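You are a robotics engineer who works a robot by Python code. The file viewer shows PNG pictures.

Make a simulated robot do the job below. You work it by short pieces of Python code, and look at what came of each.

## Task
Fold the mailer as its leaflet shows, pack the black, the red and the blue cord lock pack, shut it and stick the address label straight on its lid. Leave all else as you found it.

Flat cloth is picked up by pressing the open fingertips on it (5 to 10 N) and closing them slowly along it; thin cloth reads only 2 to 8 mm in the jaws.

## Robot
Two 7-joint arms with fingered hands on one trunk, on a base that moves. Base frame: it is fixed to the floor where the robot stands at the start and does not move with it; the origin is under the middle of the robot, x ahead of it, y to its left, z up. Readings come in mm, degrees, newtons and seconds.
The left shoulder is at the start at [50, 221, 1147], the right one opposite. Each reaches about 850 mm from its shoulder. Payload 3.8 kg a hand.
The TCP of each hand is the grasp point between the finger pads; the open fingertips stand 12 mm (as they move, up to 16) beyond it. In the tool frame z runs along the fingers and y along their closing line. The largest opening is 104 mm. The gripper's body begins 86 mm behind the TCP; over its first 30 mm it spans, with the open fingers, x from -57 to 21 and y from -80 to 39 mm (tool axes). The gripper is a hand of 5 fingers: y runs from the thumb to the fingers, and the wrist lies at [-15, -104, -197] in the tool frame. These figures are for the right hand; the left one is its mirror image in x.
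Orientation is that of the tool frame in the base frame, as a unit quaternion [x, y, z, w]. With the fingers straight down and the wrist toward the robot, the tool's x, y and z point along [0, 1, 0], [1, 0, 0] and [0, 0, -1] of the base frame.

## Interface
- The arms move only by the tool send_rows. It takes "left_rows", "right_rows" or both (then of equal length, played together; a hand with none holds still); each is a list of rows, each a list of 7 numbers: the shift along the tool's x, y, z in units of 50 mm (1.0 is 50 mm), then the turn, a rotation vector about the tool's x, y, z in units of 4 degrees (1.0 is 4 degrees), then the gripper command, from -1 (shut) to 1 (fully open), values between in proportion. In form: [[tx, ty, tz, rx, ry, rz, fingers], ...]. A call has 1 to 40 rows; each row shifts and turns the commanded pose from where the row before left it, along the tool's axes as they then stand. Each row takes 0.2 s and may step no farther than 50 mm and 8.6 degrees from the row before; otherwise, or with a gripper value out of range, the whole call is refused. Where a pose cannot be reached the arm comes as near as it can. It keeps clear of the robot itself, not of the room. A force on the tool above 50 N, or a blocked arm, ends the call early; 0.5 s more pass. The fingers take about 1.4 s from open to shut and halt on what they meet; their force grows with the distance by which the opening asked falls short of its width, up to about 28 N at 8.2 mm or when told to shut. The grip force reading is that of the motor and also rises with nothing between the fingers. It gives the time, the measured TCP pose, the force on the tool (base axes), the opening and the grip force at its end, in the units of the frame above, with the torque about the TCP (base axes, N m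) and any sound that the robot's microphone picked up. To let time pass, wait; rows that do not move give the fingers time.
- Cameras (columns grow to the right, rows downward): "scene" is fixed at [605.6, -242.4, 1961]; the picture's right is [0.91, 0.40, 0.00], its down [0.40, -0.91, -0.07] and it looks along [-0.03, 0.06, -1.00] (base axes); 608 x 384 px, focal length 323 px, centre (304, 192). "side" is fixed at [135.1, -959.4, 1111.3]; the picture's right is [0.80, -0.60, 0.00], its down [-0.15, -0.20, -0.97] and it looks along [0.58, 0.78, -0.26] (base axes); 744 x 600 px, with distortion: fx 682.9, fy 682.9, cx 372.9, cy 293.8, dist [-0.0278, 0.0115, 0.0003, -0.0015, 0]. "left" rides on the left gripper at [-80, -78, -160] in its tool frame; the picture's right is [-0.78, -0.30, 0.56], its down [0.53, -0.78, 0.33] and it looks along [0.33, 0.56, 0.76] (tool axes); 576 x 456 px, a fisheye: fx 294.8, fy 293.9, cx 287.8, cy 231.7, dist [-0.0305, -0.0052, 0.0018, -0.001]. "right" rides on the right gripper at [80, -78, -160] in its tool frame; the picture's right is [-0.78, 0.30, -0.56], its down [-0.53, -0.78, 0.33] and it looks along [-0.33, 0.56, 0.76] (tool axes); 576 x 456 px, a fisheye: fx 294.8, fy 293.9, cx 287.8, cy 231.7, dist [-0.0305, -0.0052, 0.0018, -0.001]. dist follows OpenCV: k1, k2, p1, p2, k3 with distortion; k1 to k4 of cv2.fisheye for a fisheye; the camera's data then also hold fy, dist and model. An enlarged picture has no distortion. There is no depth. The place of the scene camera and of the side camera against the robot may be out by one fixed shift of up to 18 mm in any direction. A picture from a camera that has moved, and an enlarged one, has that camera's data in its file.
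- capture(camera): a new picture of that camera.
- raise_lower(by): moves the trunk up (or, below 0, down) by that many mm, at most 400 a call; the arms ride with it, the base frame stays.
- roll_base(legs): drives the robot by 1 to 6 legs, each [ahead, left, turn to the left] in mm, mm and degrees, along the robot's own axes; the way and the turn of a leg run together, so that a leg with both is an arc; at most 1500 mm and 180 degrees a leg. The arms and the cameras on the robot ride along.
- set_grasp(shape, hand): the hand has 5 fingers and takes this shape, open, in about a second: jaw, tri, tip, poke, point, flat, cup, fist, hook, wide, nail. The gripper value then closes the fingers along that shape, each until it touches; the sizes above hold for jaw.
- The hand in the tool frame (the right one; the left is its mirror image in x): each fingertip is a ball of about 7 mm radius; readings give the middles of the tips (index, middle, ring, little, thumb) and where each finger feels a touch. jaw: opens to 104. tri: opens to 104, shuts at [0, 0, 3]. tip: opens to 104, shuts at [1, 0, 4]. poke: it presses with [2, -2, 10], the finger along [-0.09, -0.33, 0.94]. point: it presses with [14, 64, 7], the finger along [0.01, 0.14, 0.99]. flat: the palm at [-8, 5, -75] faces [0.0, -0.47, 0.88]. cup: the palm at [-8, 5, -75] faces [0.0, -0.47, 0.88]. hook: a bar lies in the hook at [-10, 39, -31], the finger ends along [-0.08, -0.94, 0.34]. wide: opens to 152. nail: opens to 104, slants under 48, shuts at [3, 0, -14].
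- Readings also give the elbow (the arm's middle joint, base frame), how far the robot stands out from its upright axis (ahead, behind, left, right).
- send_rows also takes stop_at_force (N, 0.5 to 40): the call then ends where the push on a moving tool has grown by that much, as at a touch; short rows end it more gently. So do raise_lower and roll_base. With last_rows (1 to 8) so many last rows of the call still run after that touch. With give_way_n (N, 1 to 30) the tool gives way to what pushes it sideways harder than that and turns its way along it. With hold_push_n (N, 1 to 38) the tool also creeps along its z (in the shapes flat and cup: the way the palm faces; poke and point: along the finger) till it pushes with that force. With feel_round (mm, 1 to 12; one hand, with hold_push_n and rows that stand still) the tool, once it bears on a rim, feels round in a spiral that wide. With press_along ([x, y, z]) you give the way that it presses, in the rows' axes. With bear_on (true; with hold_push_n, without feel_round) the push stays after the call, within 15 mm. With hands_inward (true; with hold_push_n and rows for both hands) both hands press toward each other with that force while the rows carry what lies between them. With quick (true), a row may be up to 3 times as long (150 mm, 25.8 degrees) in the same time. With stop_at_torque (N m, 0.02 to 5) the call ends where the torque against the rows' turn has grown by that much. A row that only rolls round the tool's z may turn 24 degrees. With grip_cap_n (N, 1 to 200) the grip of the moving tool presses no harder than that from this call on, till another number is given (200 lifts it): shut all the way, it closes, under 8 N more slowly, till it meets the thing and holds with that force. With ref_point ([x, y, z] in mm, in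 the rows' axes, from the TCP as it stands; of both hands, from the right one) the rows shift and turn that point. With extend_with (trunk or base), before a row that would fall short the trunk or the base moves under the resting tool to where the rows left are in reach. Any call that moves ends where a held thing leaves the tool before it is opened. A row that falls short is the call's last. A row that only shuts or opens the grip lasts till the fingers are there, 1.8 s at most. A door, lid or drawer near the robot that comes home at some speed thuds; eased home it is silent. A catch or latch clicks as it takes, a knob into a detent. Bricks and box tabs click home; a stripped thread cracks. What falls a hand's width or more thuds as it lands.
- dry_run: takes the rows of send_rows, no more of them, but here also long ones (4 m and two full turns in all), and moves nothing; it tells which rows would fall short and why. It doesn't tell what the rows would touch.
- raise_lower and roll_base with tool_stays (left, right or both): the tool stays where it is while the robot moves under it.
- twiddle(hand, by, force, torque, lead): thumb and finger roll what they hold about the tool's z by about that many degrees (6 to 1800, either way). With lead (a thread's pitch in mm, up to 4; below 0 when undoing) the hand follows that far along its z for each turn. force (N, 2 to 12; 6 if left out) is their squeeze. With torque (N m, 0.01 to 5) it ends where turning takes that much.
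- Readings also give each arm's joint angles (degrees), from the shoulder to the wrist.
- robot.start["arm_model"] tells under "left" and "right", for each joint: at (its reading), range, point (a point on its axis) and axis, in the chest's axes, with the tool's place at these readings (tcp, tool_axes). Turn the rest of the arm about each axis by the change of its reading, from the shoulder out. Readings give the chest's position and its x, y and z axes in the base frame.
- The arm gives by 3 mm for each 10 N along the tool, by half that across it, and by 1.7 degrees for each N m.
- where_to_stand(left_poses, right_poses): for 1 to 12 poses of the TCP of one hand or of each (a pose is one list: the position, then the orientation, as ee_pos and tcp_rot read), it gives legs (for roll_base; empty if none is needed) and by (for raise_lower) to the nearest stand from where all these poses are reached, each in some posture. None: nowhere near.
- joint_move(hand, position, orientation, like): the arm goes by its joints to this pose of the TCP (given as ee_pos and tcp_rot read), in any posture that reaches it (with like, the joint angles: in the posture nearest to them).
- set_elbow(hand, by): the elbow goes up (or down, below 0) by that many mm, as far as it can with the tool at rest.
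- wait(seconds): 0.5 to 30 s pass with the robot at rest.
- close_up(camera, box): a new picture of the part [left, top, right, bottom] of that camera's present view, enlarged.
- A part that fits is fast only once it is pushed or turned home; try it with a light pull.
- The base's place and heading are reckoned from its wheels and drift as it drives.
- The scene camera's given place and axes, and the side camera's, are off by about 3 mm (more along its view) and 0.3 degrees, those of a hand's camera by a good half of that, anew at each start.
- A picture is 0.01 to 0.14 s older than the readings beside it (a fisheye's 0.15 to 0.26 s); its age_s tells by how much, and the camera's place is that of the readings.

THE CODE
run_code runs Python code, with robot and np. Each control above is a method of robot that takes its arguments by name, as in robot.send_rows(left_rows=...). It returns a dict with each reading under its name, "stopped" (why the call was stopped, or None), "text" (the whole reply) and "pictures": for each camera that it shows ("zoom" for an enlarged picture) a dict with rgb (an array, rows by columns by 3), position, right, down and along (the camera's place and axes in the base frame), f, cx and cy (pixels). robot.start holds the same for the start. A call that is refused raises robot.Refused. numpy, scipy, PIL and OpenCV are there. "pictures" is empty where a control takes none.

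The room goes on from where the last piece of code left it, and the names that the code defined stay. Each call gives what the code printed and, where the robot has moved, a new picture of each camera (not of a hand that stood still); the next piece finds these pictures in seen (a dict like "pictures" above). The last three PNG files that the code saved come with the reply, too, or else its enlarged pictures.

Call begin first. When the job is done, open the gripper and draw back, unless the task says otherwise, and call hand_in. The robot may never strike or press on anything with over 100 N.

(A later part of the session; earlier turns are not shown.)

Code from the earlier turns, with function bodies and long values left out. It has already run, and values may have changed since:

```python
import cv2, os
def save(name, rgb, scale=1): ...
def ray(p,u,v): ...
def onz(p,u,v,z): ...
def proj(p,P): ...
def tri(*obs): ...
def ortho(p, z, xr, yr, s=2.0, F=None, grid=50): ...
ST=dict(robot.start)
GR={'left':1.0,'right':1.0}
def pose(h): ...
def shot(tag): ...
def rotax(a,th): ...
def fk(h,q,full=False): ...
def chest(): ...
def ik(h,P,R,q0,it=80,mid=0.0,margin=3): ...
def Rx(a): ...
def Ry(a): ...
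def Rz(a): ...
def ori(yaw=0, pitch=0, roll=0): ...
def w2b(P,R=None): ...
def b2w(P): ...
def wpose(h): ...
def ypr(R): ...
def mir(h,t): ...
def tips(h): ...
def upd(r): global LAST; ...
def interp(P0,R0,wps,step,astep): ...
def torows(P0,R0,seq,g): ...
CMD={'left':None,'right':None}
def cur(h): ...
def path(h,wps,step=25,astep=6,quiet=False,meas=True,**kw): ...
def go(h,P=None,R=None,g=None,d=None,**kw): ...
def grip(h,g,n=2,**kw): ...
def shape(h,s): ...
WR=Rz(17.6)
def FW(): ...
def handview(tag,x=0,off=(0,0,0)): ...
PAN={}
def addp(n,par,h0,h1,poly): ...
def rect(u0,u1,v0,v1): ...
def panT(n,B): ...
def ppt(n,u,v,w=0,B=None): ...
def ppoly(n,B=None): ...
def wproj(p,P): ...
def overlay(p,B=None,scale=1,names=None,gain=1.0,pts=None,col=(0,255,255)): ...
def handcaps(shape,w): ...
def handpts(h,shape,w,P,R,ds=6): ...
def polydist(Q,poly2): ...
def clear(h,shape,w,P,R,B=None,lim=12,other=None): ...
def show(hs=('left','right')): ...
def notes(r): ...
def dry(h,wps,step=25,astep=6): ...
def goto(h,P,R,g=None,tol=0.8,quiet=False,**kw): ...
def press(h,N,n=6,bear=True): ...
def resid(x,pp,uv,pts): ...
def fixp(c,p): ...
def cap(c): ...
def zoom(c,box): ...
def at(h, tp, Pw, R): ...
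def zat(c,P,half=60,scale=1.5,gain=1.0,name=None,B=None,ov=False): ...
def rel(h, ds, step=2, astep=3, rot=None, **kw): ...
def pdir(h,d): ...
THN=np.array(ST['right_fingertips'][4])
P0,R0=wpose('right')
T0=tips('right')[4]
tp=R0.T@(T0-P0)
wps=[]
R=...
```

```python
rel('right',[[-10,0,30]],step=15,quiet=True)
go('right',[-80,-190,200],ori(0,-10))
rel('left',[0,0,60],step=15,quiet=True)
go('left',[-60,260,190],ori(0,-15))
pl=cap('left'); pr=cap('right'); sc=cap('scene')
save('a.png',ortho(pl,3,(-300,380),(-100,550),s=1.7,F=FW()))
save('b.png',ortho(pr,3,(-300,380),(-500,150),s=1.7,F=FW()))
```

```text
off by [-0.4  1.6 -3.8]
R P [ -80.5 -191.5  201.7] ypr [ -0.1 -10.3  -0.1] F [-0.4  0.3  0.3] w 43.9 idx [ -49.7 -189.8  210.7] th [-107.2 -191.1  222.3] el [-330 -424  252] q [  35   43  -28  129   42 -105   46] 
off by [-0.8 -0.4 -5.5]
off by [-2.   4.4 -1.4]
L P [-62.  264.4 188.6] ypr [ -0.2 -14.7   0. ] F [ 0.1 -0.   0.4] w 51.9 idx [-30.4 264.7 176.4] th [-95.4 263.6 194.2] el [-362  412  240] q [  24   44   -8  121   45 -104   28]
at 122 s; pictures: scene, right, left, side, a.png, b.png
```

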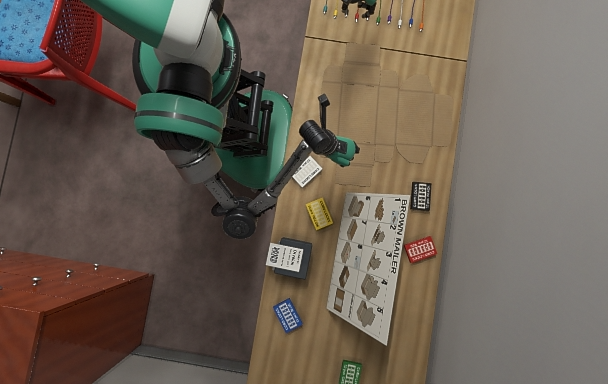

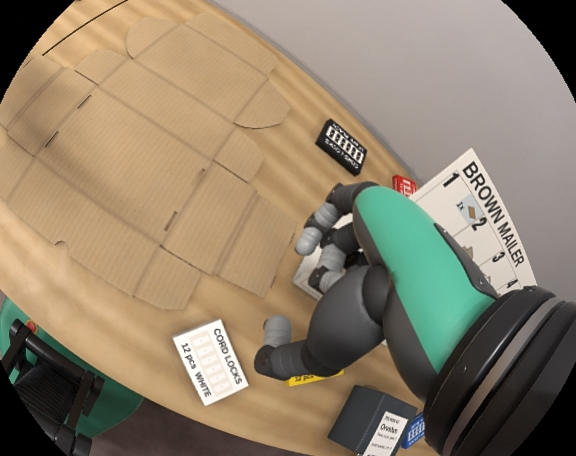

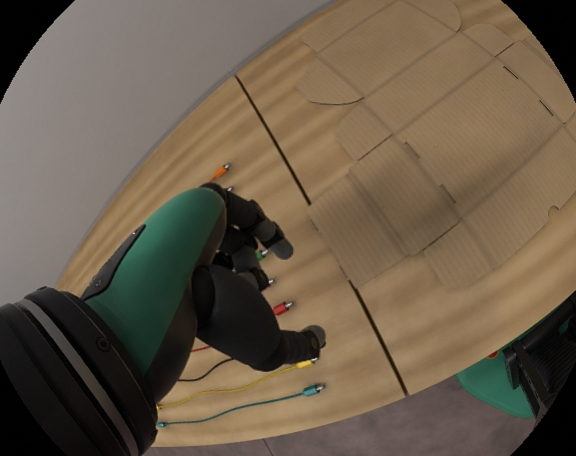

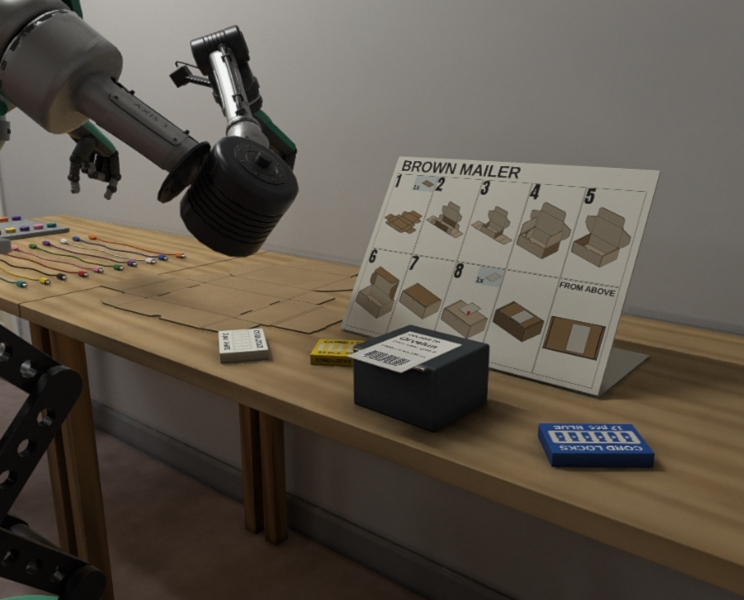

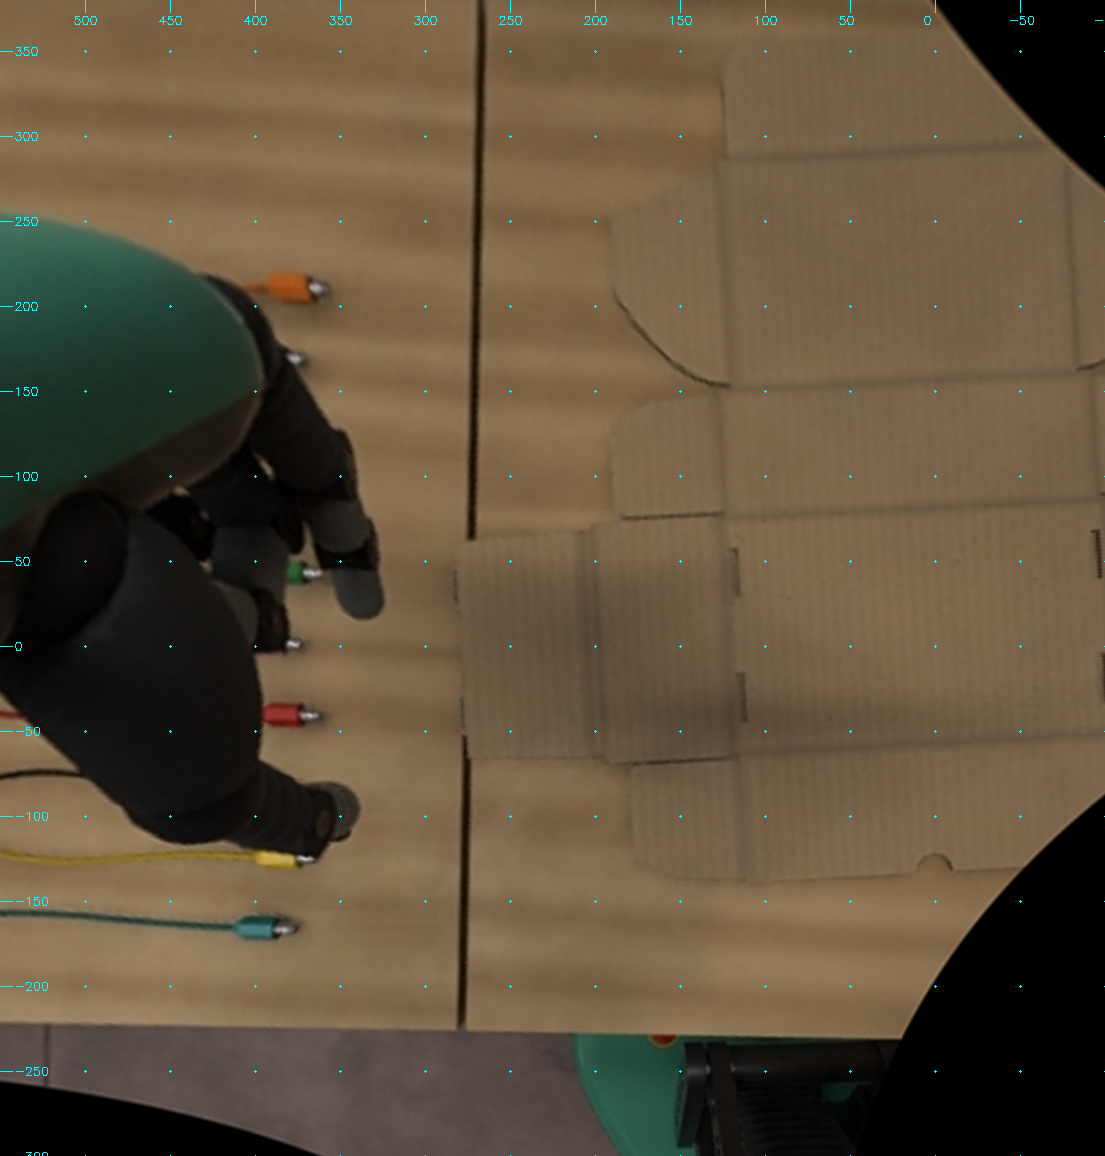

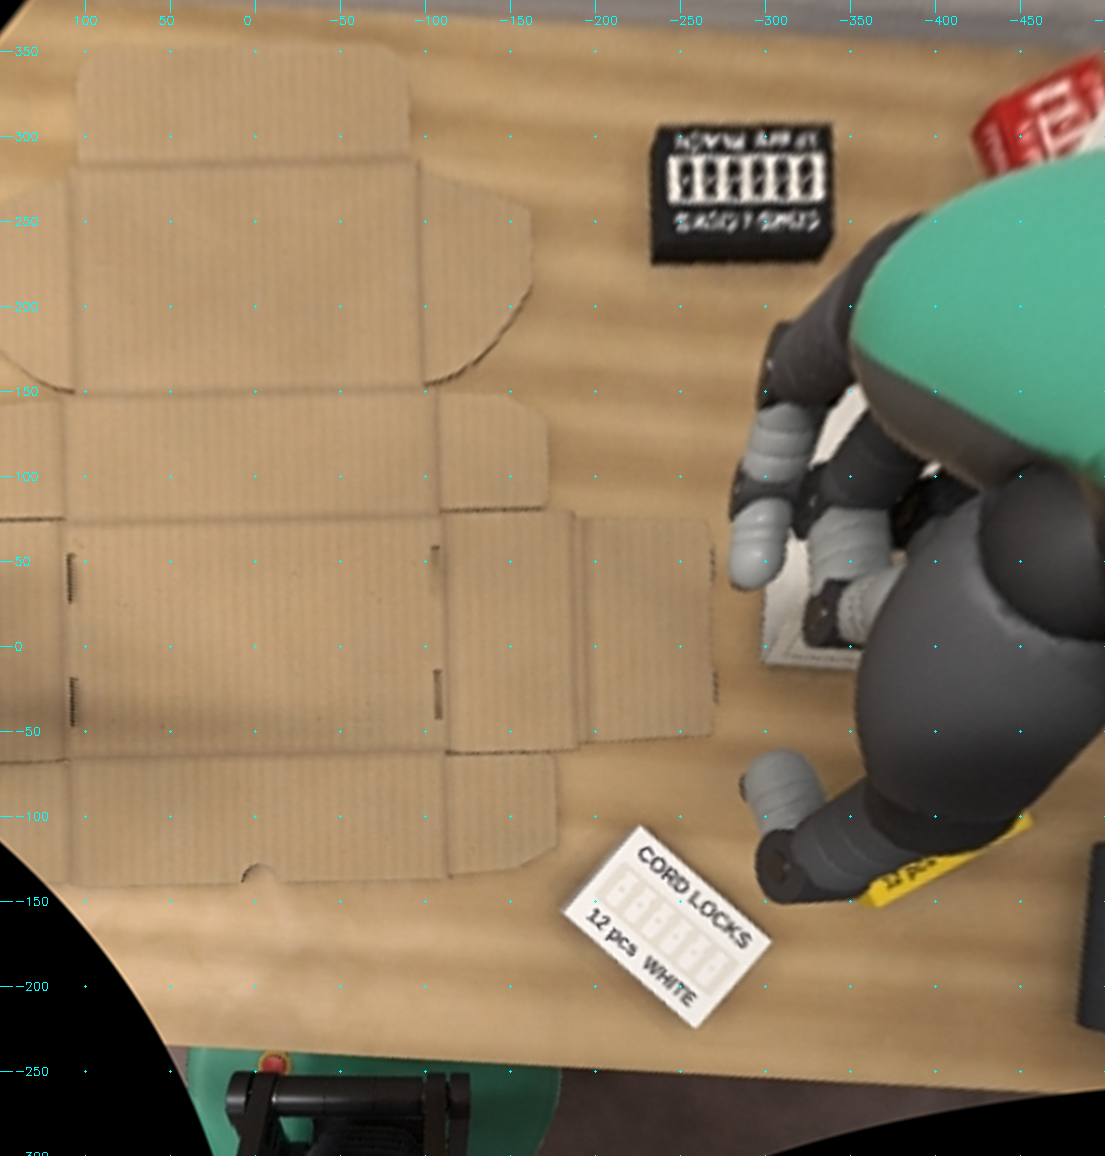

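```python
def cap(c,wait=True):
    if wait and c in('left','right'): upd(robot.wait(seconds=0.5))
    return fixp(c,robot.capture(camera=c)['pictures'][c])
# from now on track the commanded pose; pose readings carry about 1 mm of noise
def sync(h,n=1):
    CMD[h]=wpose(h)
def path(h,wps,step=25,astep=6,quiet=False,**kw):
    P0,R0=cur(h)
    seq=interp(P0,R0,wps,step,astep); rows,g=torows(P0,R0,seq,GR[h])
    for i in range(0,len(rows),40):
        r=upd(robot.send_rows(**{h+'_rows':rows[i:i+40]},**kw))
        GR[h]=rows[i:i+40][-1][6]
        if r['stopped']: break
    if r['stopped'] or 'hold_push_n' in kw or 'give_way_n' in kw: CMD[h]=wpose(h)
    else:
        CMD[h]=(seq[-1][0],seq[-1][1])
        e=wpose(h)[0]-seq[-1][0]
        if np.linalg.norm(e)>4: print('off by',e.round(1))
    notes(r)
    if not quiet: show(h)
    return r
def go(h,P=None,R=None,g=None,d=None,**kw):
    P0,R0=cur(h)
    if P is None: P=P0+(np.array(d,float) if d is not None else 0)
    if R is None: R=R0
    return path(h,[(P,R,g)],**kw)
def rel(h,ds,step=2,astep=3,**kw):
    P0,R0=cur(h); wps=[]; P=P0.copy()
    for d in np.atleast_2d(ds): P=P+np.array(d,float); wps.append((P.copy(),R0))
    return path(h,wps,step=step,astep=astep,**kw)
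def settle(hs=('left','right')):
    upd(robot.wait(seconds=0.6))
    for h in hs: CMD[h]=wpose(h)
def notes(r):
    for l in r['text'].split('\n'):
        k=l.split(':')[0]
        if 'joints allow' in k: continue
        if not (k.startswith('left_') or k.startswith('right_') or k in('t','trunk travel left (down, up)','robot x, y, heading','stands out','chest position','chest axes')): print('  >',l.replace('; the commanded pose now lies on the row\'s line, as far along as the tool got',''))
def base():
    x,y,t=ST['robot x, y, heading']; return b2w([x,y,0])[:2].round(1),round(t-17.6,1),b2w(ST['chest position']).round()
print(base())
upd(robot.roll_base(legs=[[-85,50,0]])); settle(); print(base()); show()
pl=cap('left'); pr=cap('right')
BOX=dict(x=6,y=2,th=1.5)
Bt=dict(x=-118,y=52,th=22)
im=ortho(cap('scene'),3,(-350,400),(-450,450),s=1.3,F=FW())
for B,col in((BOX,(255,255,0)),(Bt,(0,255,0))):
    for n in PAN:
        Q=ppoly(n,B); cv2.polylines(im,[np.c_[(450-Q[:,1])*1.3,(400-Q[:,0])*1.3].astype(np.int32)],True,col,1)
save('a.png',im)
save('b.png',overlay(pr,scale=2)); save('c.png',overlay(pl,scale=2))
```

```text
(array([-495.3,   -5.5]), 0.2, array([-504.,  -10.,  432.]))
(array([-582.5,   39.5]), 0.0, array([-589.,   38.,  431.]))
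L P [-145.9  315.1  188. ] ypr [ -0.3 -14.7   0. ] F [ 0.1 -0.3  0.2] w 51.9 idx [-114.2  315.3  175.8] th [-179.3  314.2  193.6] el [-449  460  242] q [  24   44   -8  121   45 -104   28] 
R P [-163.4 -140.5  202.6] ypr [ -0.1 -10.3  -0.1] F [0.5 0.2 0.4] w 43.9 idx [-132.6 -138.7  211.6] th [-190.2 -140.1  223.2] el [-414 -373  252] q [  35   43  -28  129   42 -105   46]
at 126 s; pictures: scene, right, left, side, a.png, b.png, c.png
```

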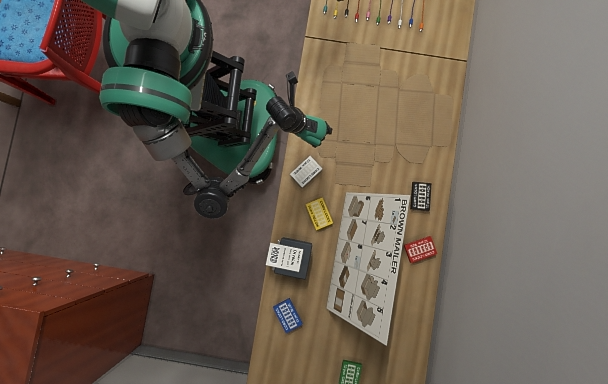

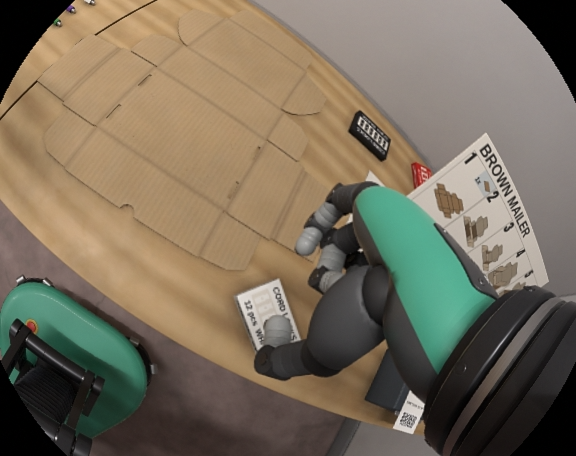

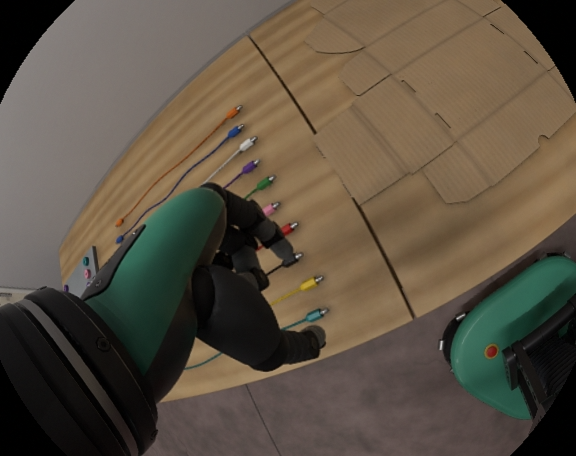

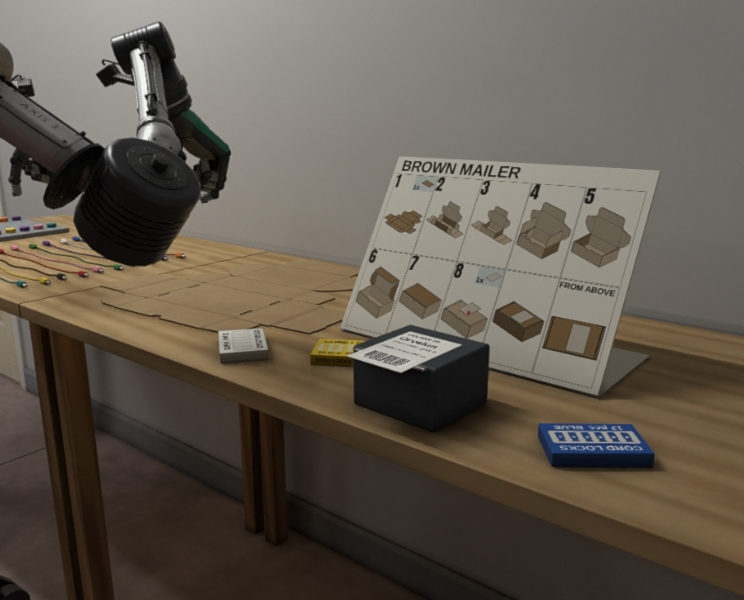

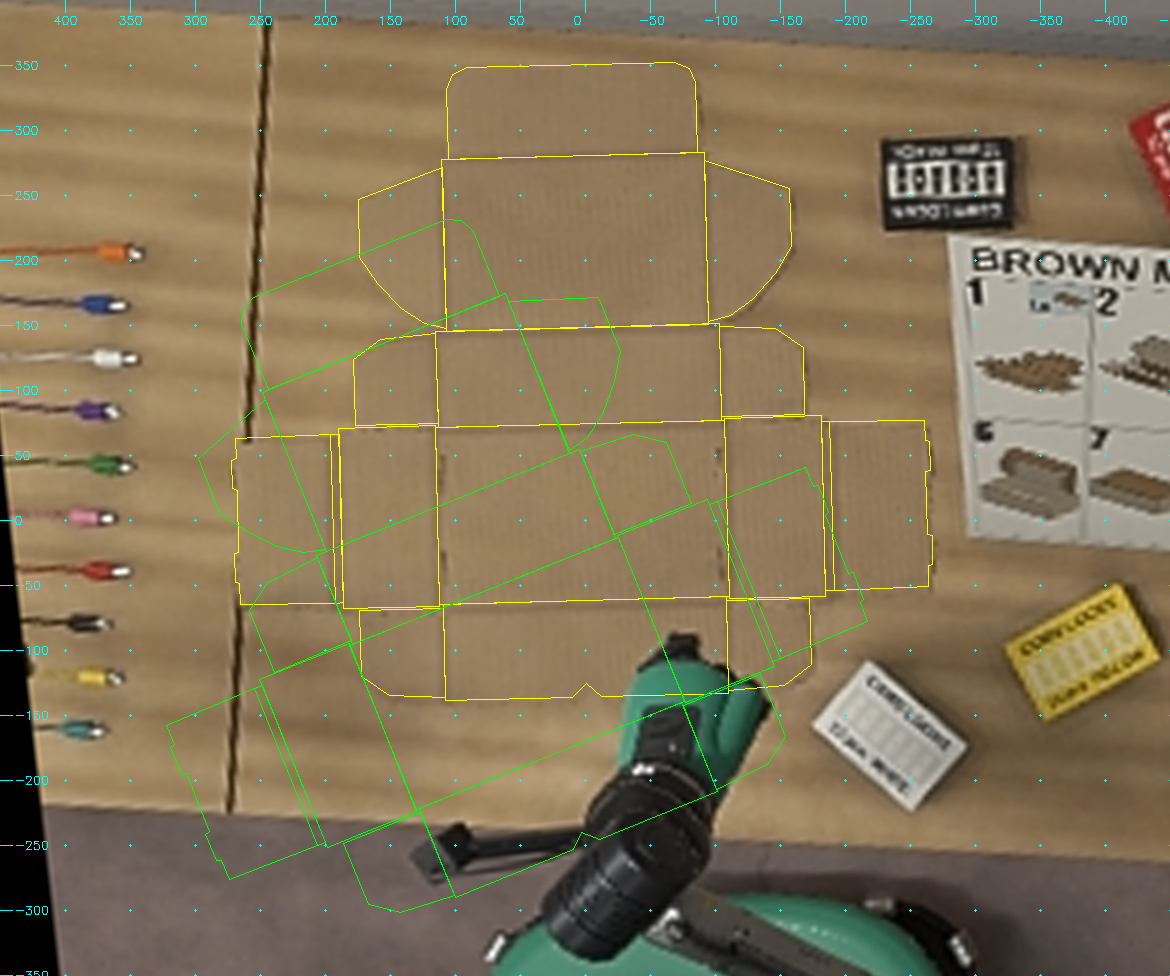

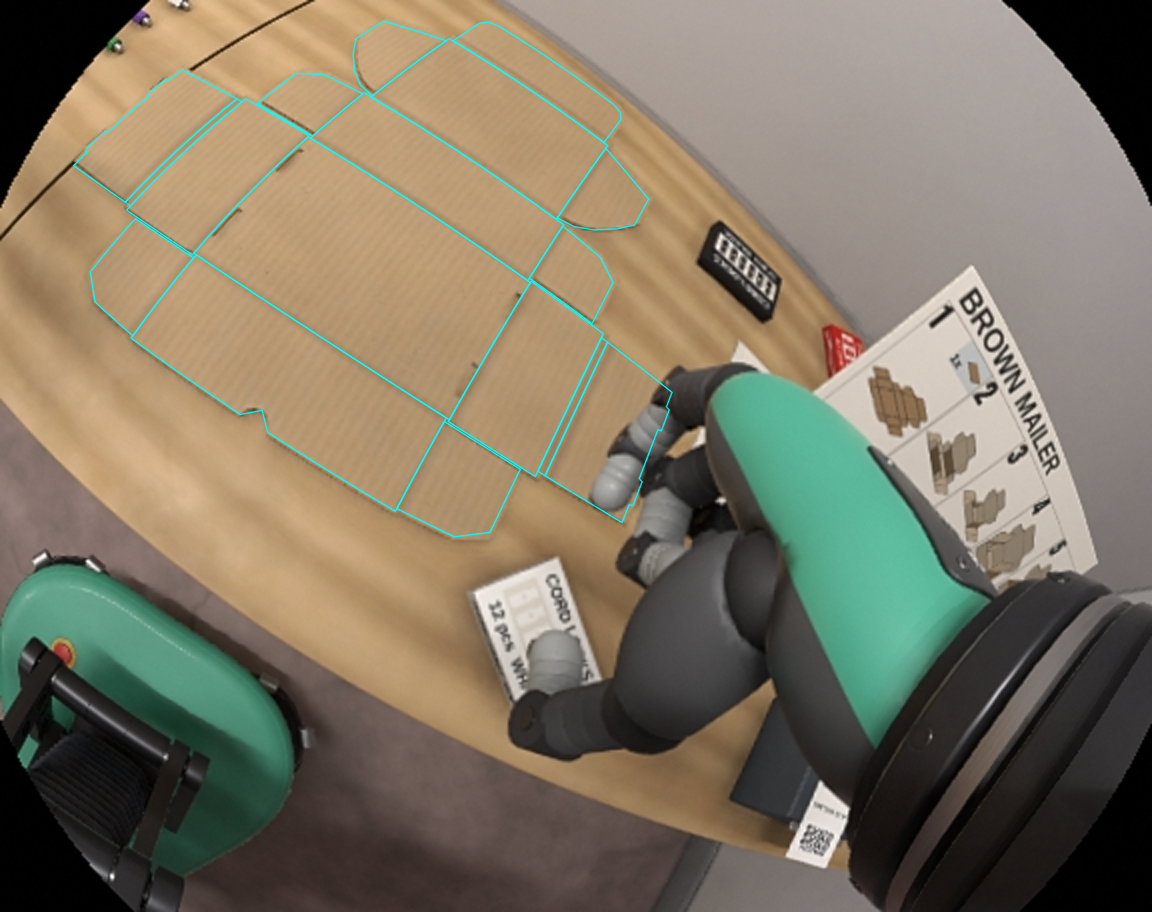

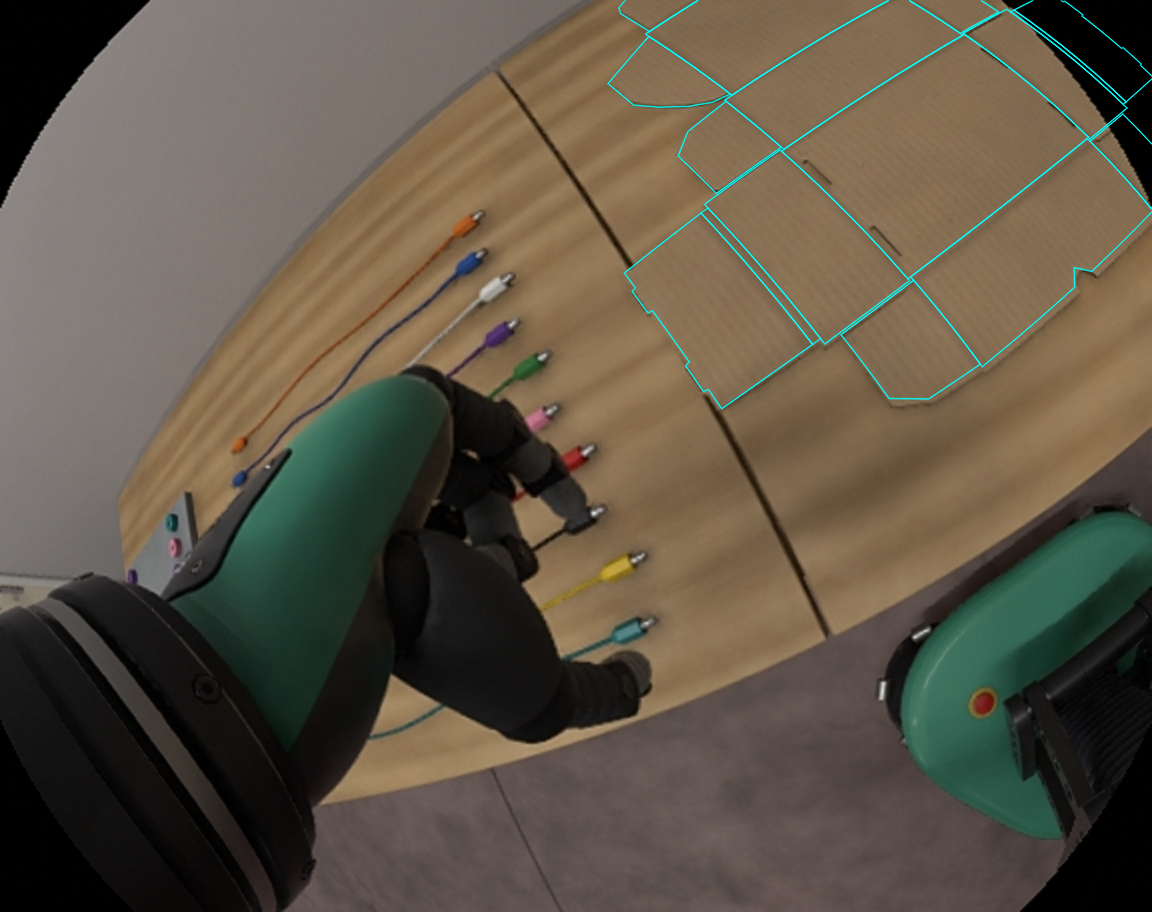

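```python
shape('right','tip'); grip('right',1.0,2,grip_cap_n=200); print(ST['right_fingertips'])
R=ori(45,1)
path('right',[([-20,-30,110],R),([6,2,30],R)])
rel('right',[0,0,-25],step=2,stop_at_force=2)
r=press('right',6,bear=False); sync('right')
P0,R0=cur('right')
path('right',[(P0+[-50,36,0],Rz(14)@R0)],step=4,astep=1.5,hold_push_n=6)
BOX=dict(x=-44,y=38,th=15.5)
def top(name='a.png',B=None,xr=(-350,400),yr=(-450,450),s=1.3):
    sc=zoom('scene',[250,10,470,210])
    im=ortho(sc,3,xr,yr,s=s,F=FW())
    for n in PAN:
        Q=ppoly(n,B); o=b2w(sc['position']); Q=o+(Q-o)*((3-o[2])/(Q[:,2]-o[2]))[:,None]
        cv2.polylines(im,[np.c_[(yr[1]-Q[:,1])*s,(xr[1]-Q[:,0])*s].astype(np.int32)],True,(0,255,255),1)
    save(name,im)
top()
```

```text
[[0.9, 58.1, 2.9], [-9.0, -3.3, -47.3], [-25.2, -6.3, -54.7], [-35.6, -8.0, -62.2], [-0.6, -59.1, 2.3]]
R P [ 4.3  1.3 28.7] ypr [45.1  0.9  0.1] F [ 0.4  1.  -0.1] w 98.2 idx [44.7 43.1 26.7] th [-37.  -41.   25.5] el [-347 -248  228] q [ 46  17 -45  71  48 -57 -15] 
  > stopped in row 12 (right hand): the force on the tool changed by as much as was asked
R P [ 5.   0.7 11. ] ypr [45.1  0.8  0.1] F [ 0.5 -0.2  1.5] w 98.1 idx [45.3 42.6  8.9] th [-37.3 -41.7   8.1] el [-351 -249  225] q [ 45  16 -45  69  48 -54 -16] {'touch': [None, None, None, None, [-0.3, -59.9, 8.7]]}
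R P [ 3.2  0.7 11. ] ypr [45.2  0.4  0.1] F [-1.7 -1.9  7. ] w 95.2 idx [43.5 41.8  9.4] th [-37.8 -40.9   9.6] el [-350 -242  225] q [ 45  16 -46  68  48 -54 -16] {'touch': [[-0.3, 57.9, 8.0], None, None, None, [2.6, -62.9, 7.1]]}
R P [-47.   35.1  10.2] ypr [59.3  0.4 -0.2] F [ 1.9 -0.3  6.9] w 87.4 idx [-17.8  84.7   8.6] th [-75.4 -15.4   8.5] el [-357 -246  219] q [ 43  17 -48  75  53 -58 -26] {'touch': [None, None, None, None, [2.3, -62.4, 7.9]]}
at 141 s; pictures: scene, right, side, a.png
```

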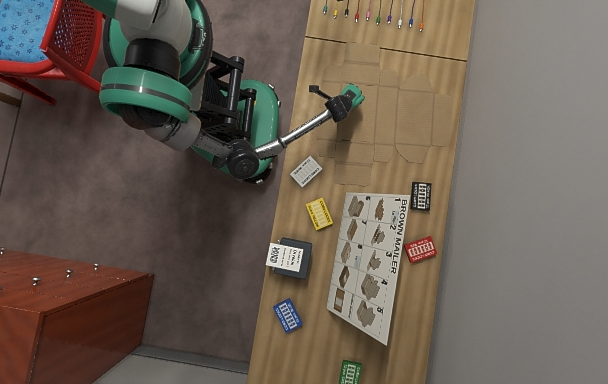

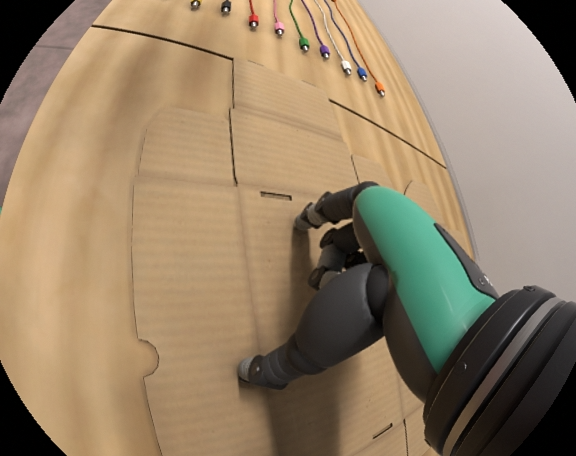

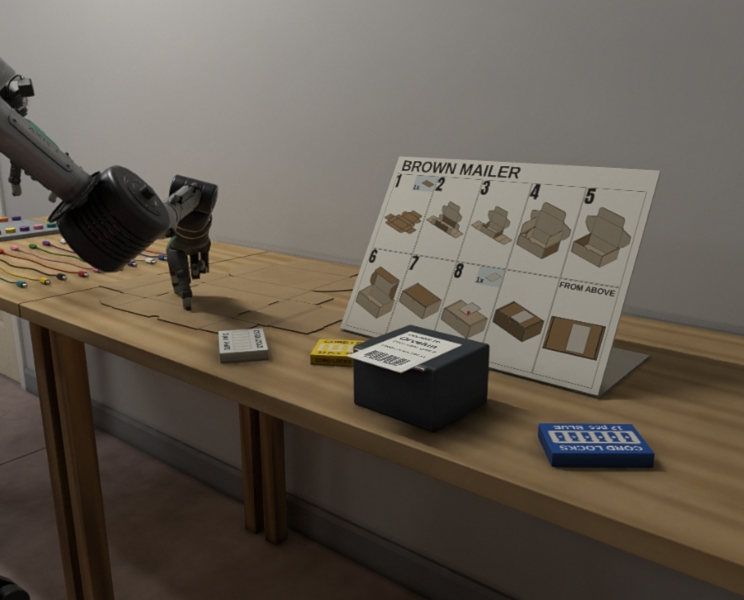

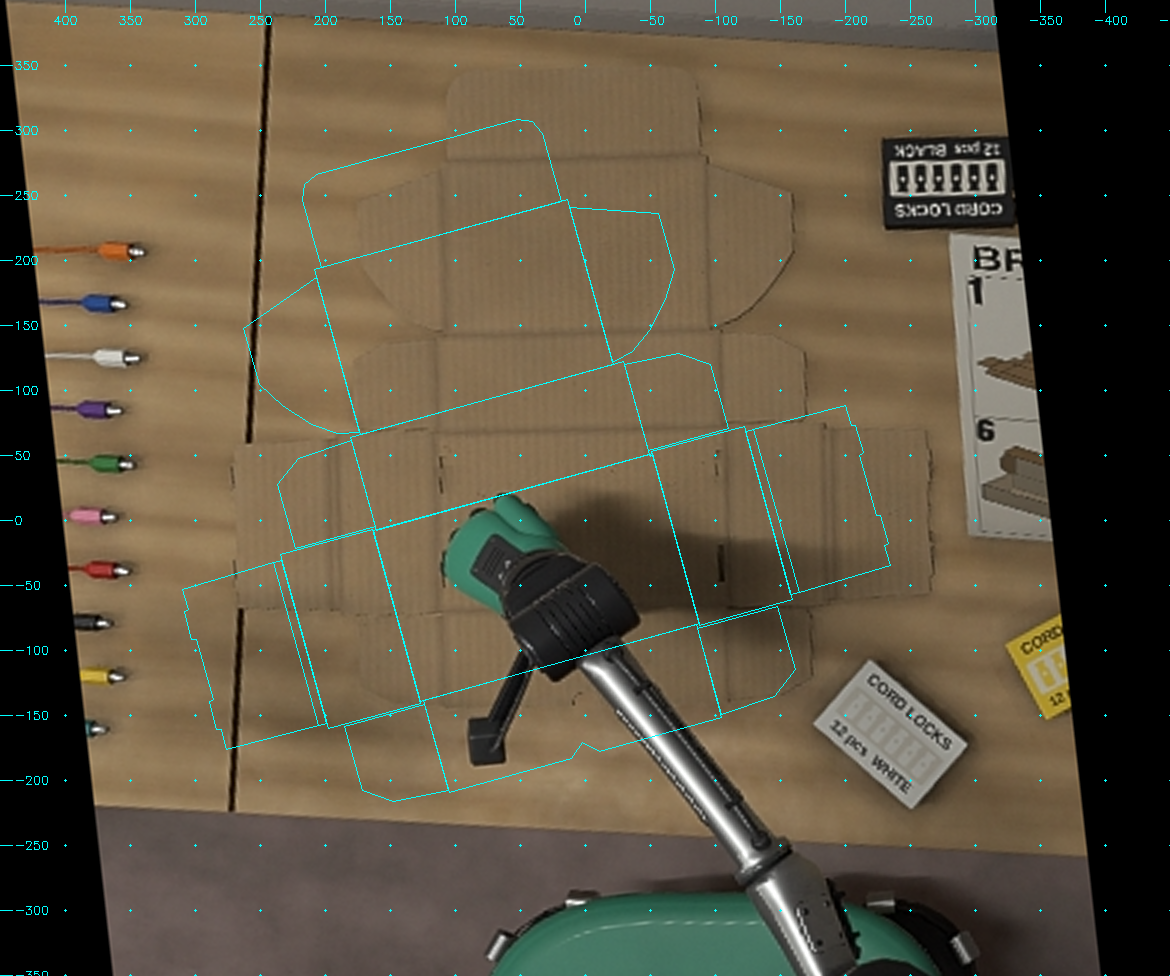

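```python
rel('right',[0,0,70],step=15,quiet=True)
shape('right','flat'); settle(['right']); print(ST['right_fingertips'])
FL=np.array([-20,92,-19.])
R=ori(40,19)
BOX=dict(x=1,y=2,th=1.5)
path('right',[(at('right',FL,[15,10,80],R),R),(at('right',FL,[15,10,28],R),R)]); print(tips('right'))
rel('right',[0,0,-25],step=2,stop_at_force=2)
def hold(h,N,bear=False,d=(0,0,-1),n=6,quiet=False):
    kw=dict(hold_push_n=N,press_along=pdir(h,d))
    if bear: kw['bear_on']=True
    r=upd(robot.send_rows(**{h+'_rows':[[0,0,0,0,0,0,GR[h]]]*n},**kw)); notes(r); sync(h)
    if not quiet: show(h)
    return r
hold('right',9); print(tips('right'))
def slide(h,B0,B1,N=9,step=4,astep=1.5):
    P0,R0=cur(h); wps=[]
    for s in np.linspace(0,1,5)[1:]:
        Rr=Rz((B1['th']-B0['th'])*s); c0=np.array([B0['x'],B0['y'],0]); c1=c0+s*np.array([B1['x']-B0['x'],B1['y']-B0['y'],0])
        wps.append((c1+Rr@(P0-c0),Rr@R0))
    return path(h,wps,step=step,astep=astep,hold_push_n=N,press_along=pdir(h,[0,0,-1]))
B1=dict(x=-44,y=38,th=15.5)
slide('right',BOX,B1); BOX=B1; top()
```

```text
off by [-0.7  2.6 -3.4]
[[11.1, 94.1, -21.8], [-10.3, 106.5, -18.7], [-33.0, 97.9, -22.8], [-54.7, 75.9, -36.4], [40.6, 57.1, -46.6]]
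R P [-57.7 -27.3 -18.8] ypr [40.1 19.  -0.1] F [0.2 0.7 0.1] w 0.1 idx [-1.6 35.9 36.4] th [-55.5  27.4  43.5] el [-450 -309  184] q [ 21  29 -39  90  44 -31 -14] 
[[ -1.61  35.86  36.37]
 [ 21.26  25.83  33.55]
 [ 28.05   1.88  36.01]
 [ 23.32 -30.47  40.44]
 [-55.49  27.37  43.5 ]]
R P [-59.5 -27.1 -43.1] ypr [40.1 19.  -0.1] F [ 0.1 -0.4  0.4] w 0.1 idx [-3.4 36.1 12.1] th [-57.3  27.6  19.2] el [-453 -301  181] q [ 21  28 -41  86  46 -27 -16] 
R P [-58.4 -27.7 -50.7] ypr [40.2 20.3 -0.2] F [ 0.  -0.3  7.8] w 96.0 idx [-3.8 34.   7.1] th [-57.5  26.1  12.4] el [-454 -300  179] q [ 21  28 -42  84  48 -24 -18] {'touch': [[12.2, 95.1, -20.8], [-10.8, 105.8, -16.7], [-33.2, 97.3, -20.0], None, None]}
[[ -3.77  34.01   7.09]
 [ 20.68  24.56   7.16]
 [ 25.83   0.37   7.09]
 [ 21.42 -31.59  10.03]
 [-57.5   26.12  12.38]]
R P [-91.5  -3.5 -48.1] ypr [53.1 20.9  0.2] F [ 3.5 -1.9  8.7] w 96.0 idx [-51.6  68.5   8.6] th [-102.7   48.4   15.6] el [-440 -325  197] q [ 26  33 -51  85  74 -24 -42] {'touch': [[11.2, 94.0, -18.5], [-10.0, 104.8, -15.3], [-32.3, 94.5, -18.1], None, None]}
at 156 s; pictures: scene, right, side, a.png
```

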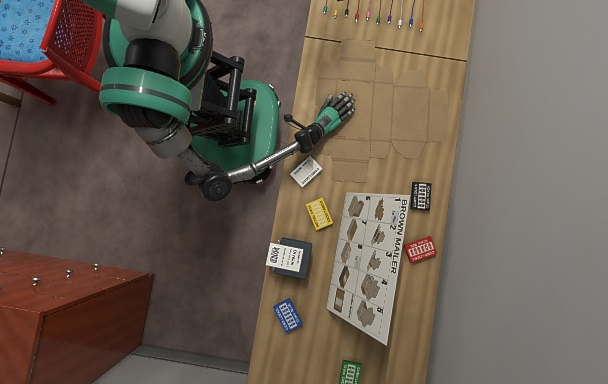

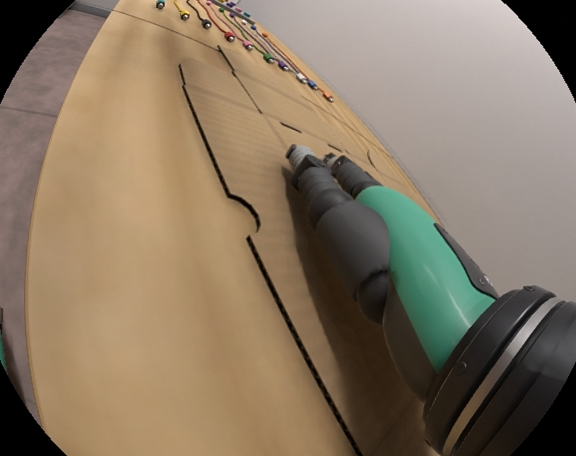

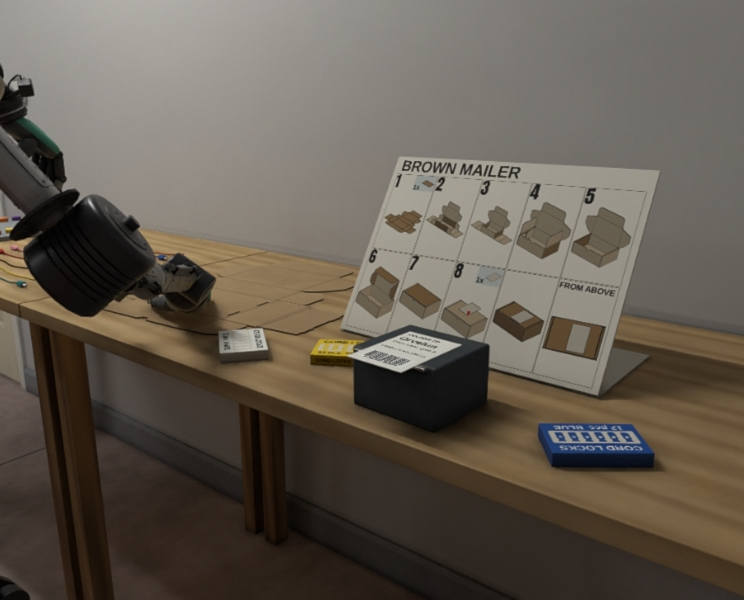

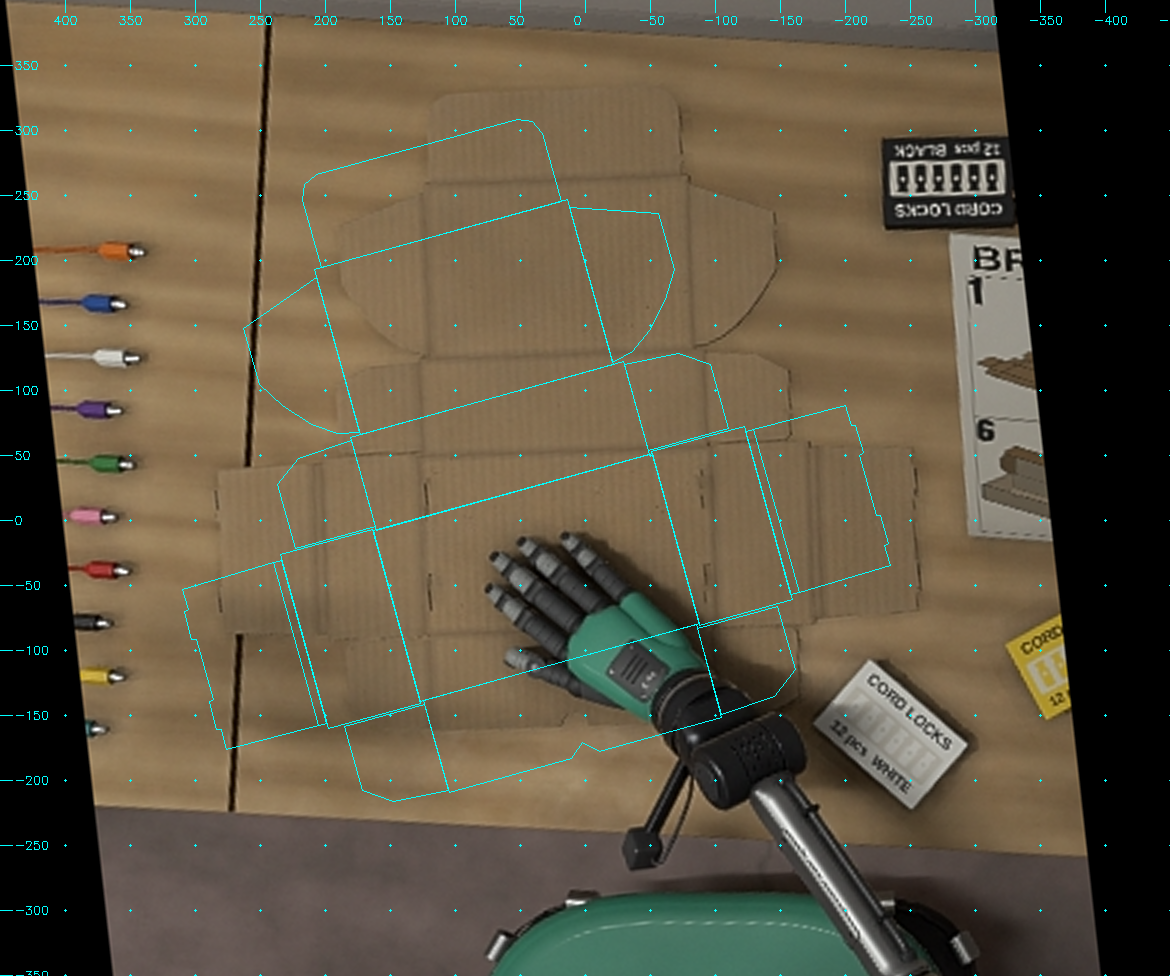

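```python
BOX=dict(x=-14,y=13,th=2)
hold('right',18)
B1=dict(x=-24,y=38,th=2)
slide('right',BOX,B1,N=18,step=2); print(tips('right')); BOX=B1; top()
```

```text
R P [-91.1  -4.8 -54.2] ypr [53.3 22.1 -0. ] F [ 1.2 -2.9 14.9] w 0.0 idx [-52.6  67.3   6.8] th [-103.4   46.2   10.1] el [-440 -321  196] q [ 26  33 -51  83  79 -22 -47] {'touch': [[11.7, 96.0, -22.0], [-10.0, 106.8, -16.4], [-30.8, 96.8, -20.9], None, None]}
R P [-99.8  18.8 -52.4] ypr [52.4 22.8  0. ] F [ 2.5 -7.4 18.7] w 95.9 idx [-60.5  86.8   8.4] th [-111.1   69.9   12.8] el [-445 -316  191] q [ 24  31 -52  85  69 -20 -38] {'touch': [[10.8, 93.7, -20.3], [-10.5, 105.1, -15.9], [-32.4, 96.0, -20.0], None, None]}
[[ -60.51   86.82    8.42]
 [ -35.52   83.05    7.38]
 [ -24.88   62.28    7.61]
 [ -23.6    29.5    11.52]
 [-111.11   69.9    12.8 ]]
at 161 s; pictures: scene, right, side, a.png
```

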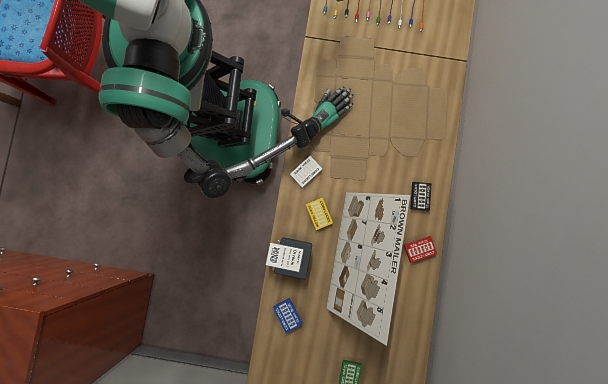

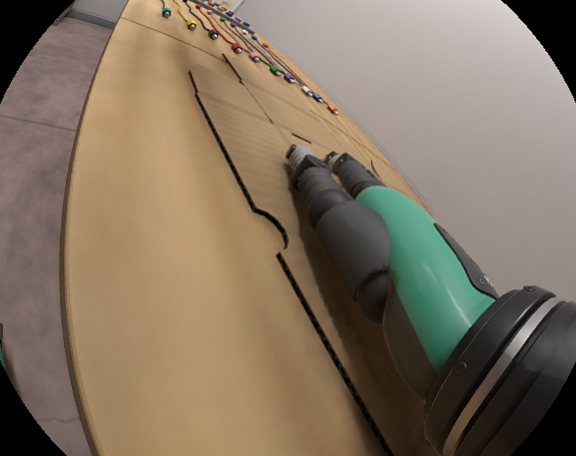

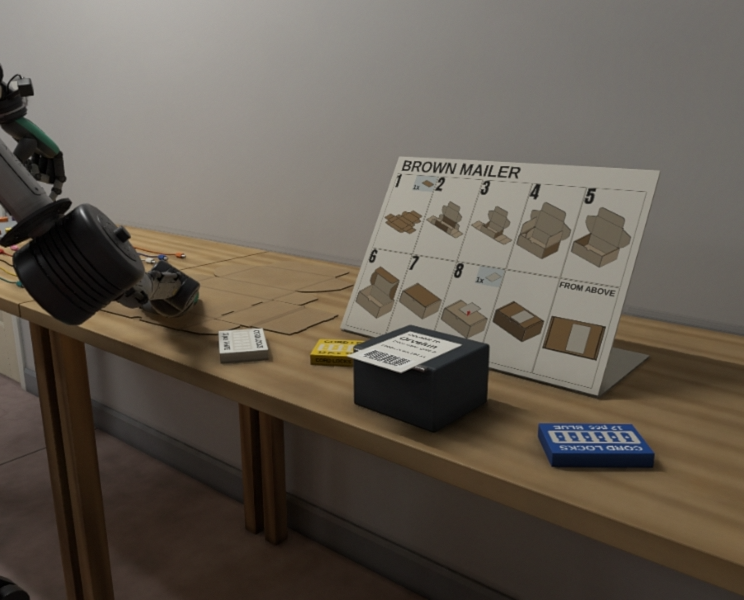

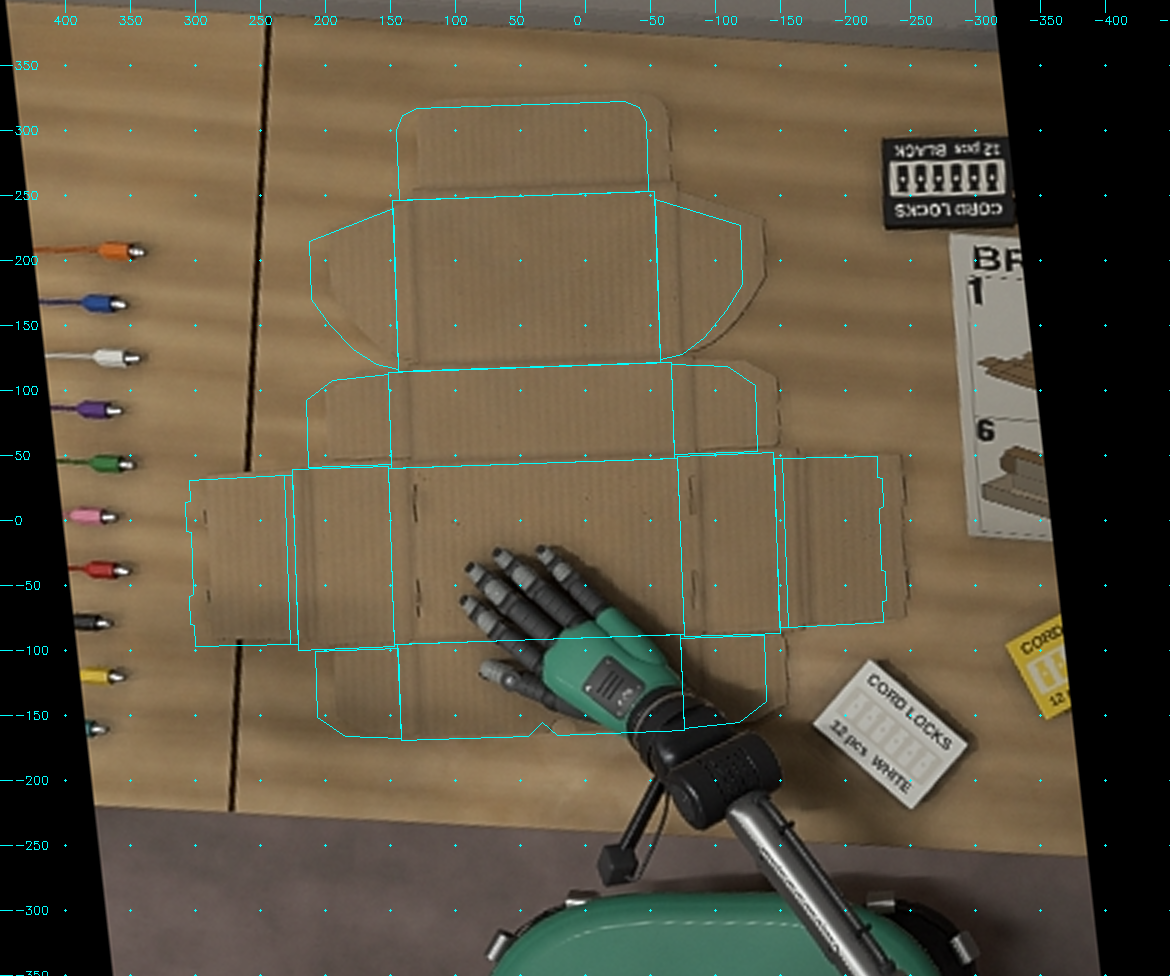

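```python
rel('right',[0,0,90],step=15,quiet=True)
go('right',[0,-150,110],ori(10,5),quiet=True)
shape('right','poke'); shape('left','poke')
go('left',[0,210,110],ori(-10,5),quiet=True)
settle(); show(); print(ST['left_fingertips'][0],ST['right_fingertips'][0])
BOX=dict(x=-20,y=23,th=1.7)
pl=cap('left'); pr=cap('right')
save('b.png',overlay(pr,scale=2)); save('c.png',overlay(pl,scale=2)); top()
```

```text
off by [ -1.7   3.  -15. ]
off by [  5.7  11.2 -10. ]
off by [ 0.6 -3.9 -2.5]
L P [  0.6 206.2 107.4] ypr [-10.    4.9   0.2] F [-0.3  0.1  0.2] w 0.1 idx [  0.7 203.8 104.4] th [ -6.5 201.8 148.2] el [-399  384  211] q [ 33  28 -27  98  24 -70  20] 
R P [   5.5 -138.3  100. ] ypr [11.8  1.8 -2.4] F [-0.  -0.1 -0.2] w 0.2 idx [   5.5 -136.4   96.7] th [   0.  -132.   140.4] el [-388 -318  224] q [ 38  30 -34  94  28 -70  19] 
[-2.3, 0.3, 3.0] [2.0, 0.3, 3.2]
at 171 s; pictures: scene, right, left, side, b.png, c.png, a.png
```

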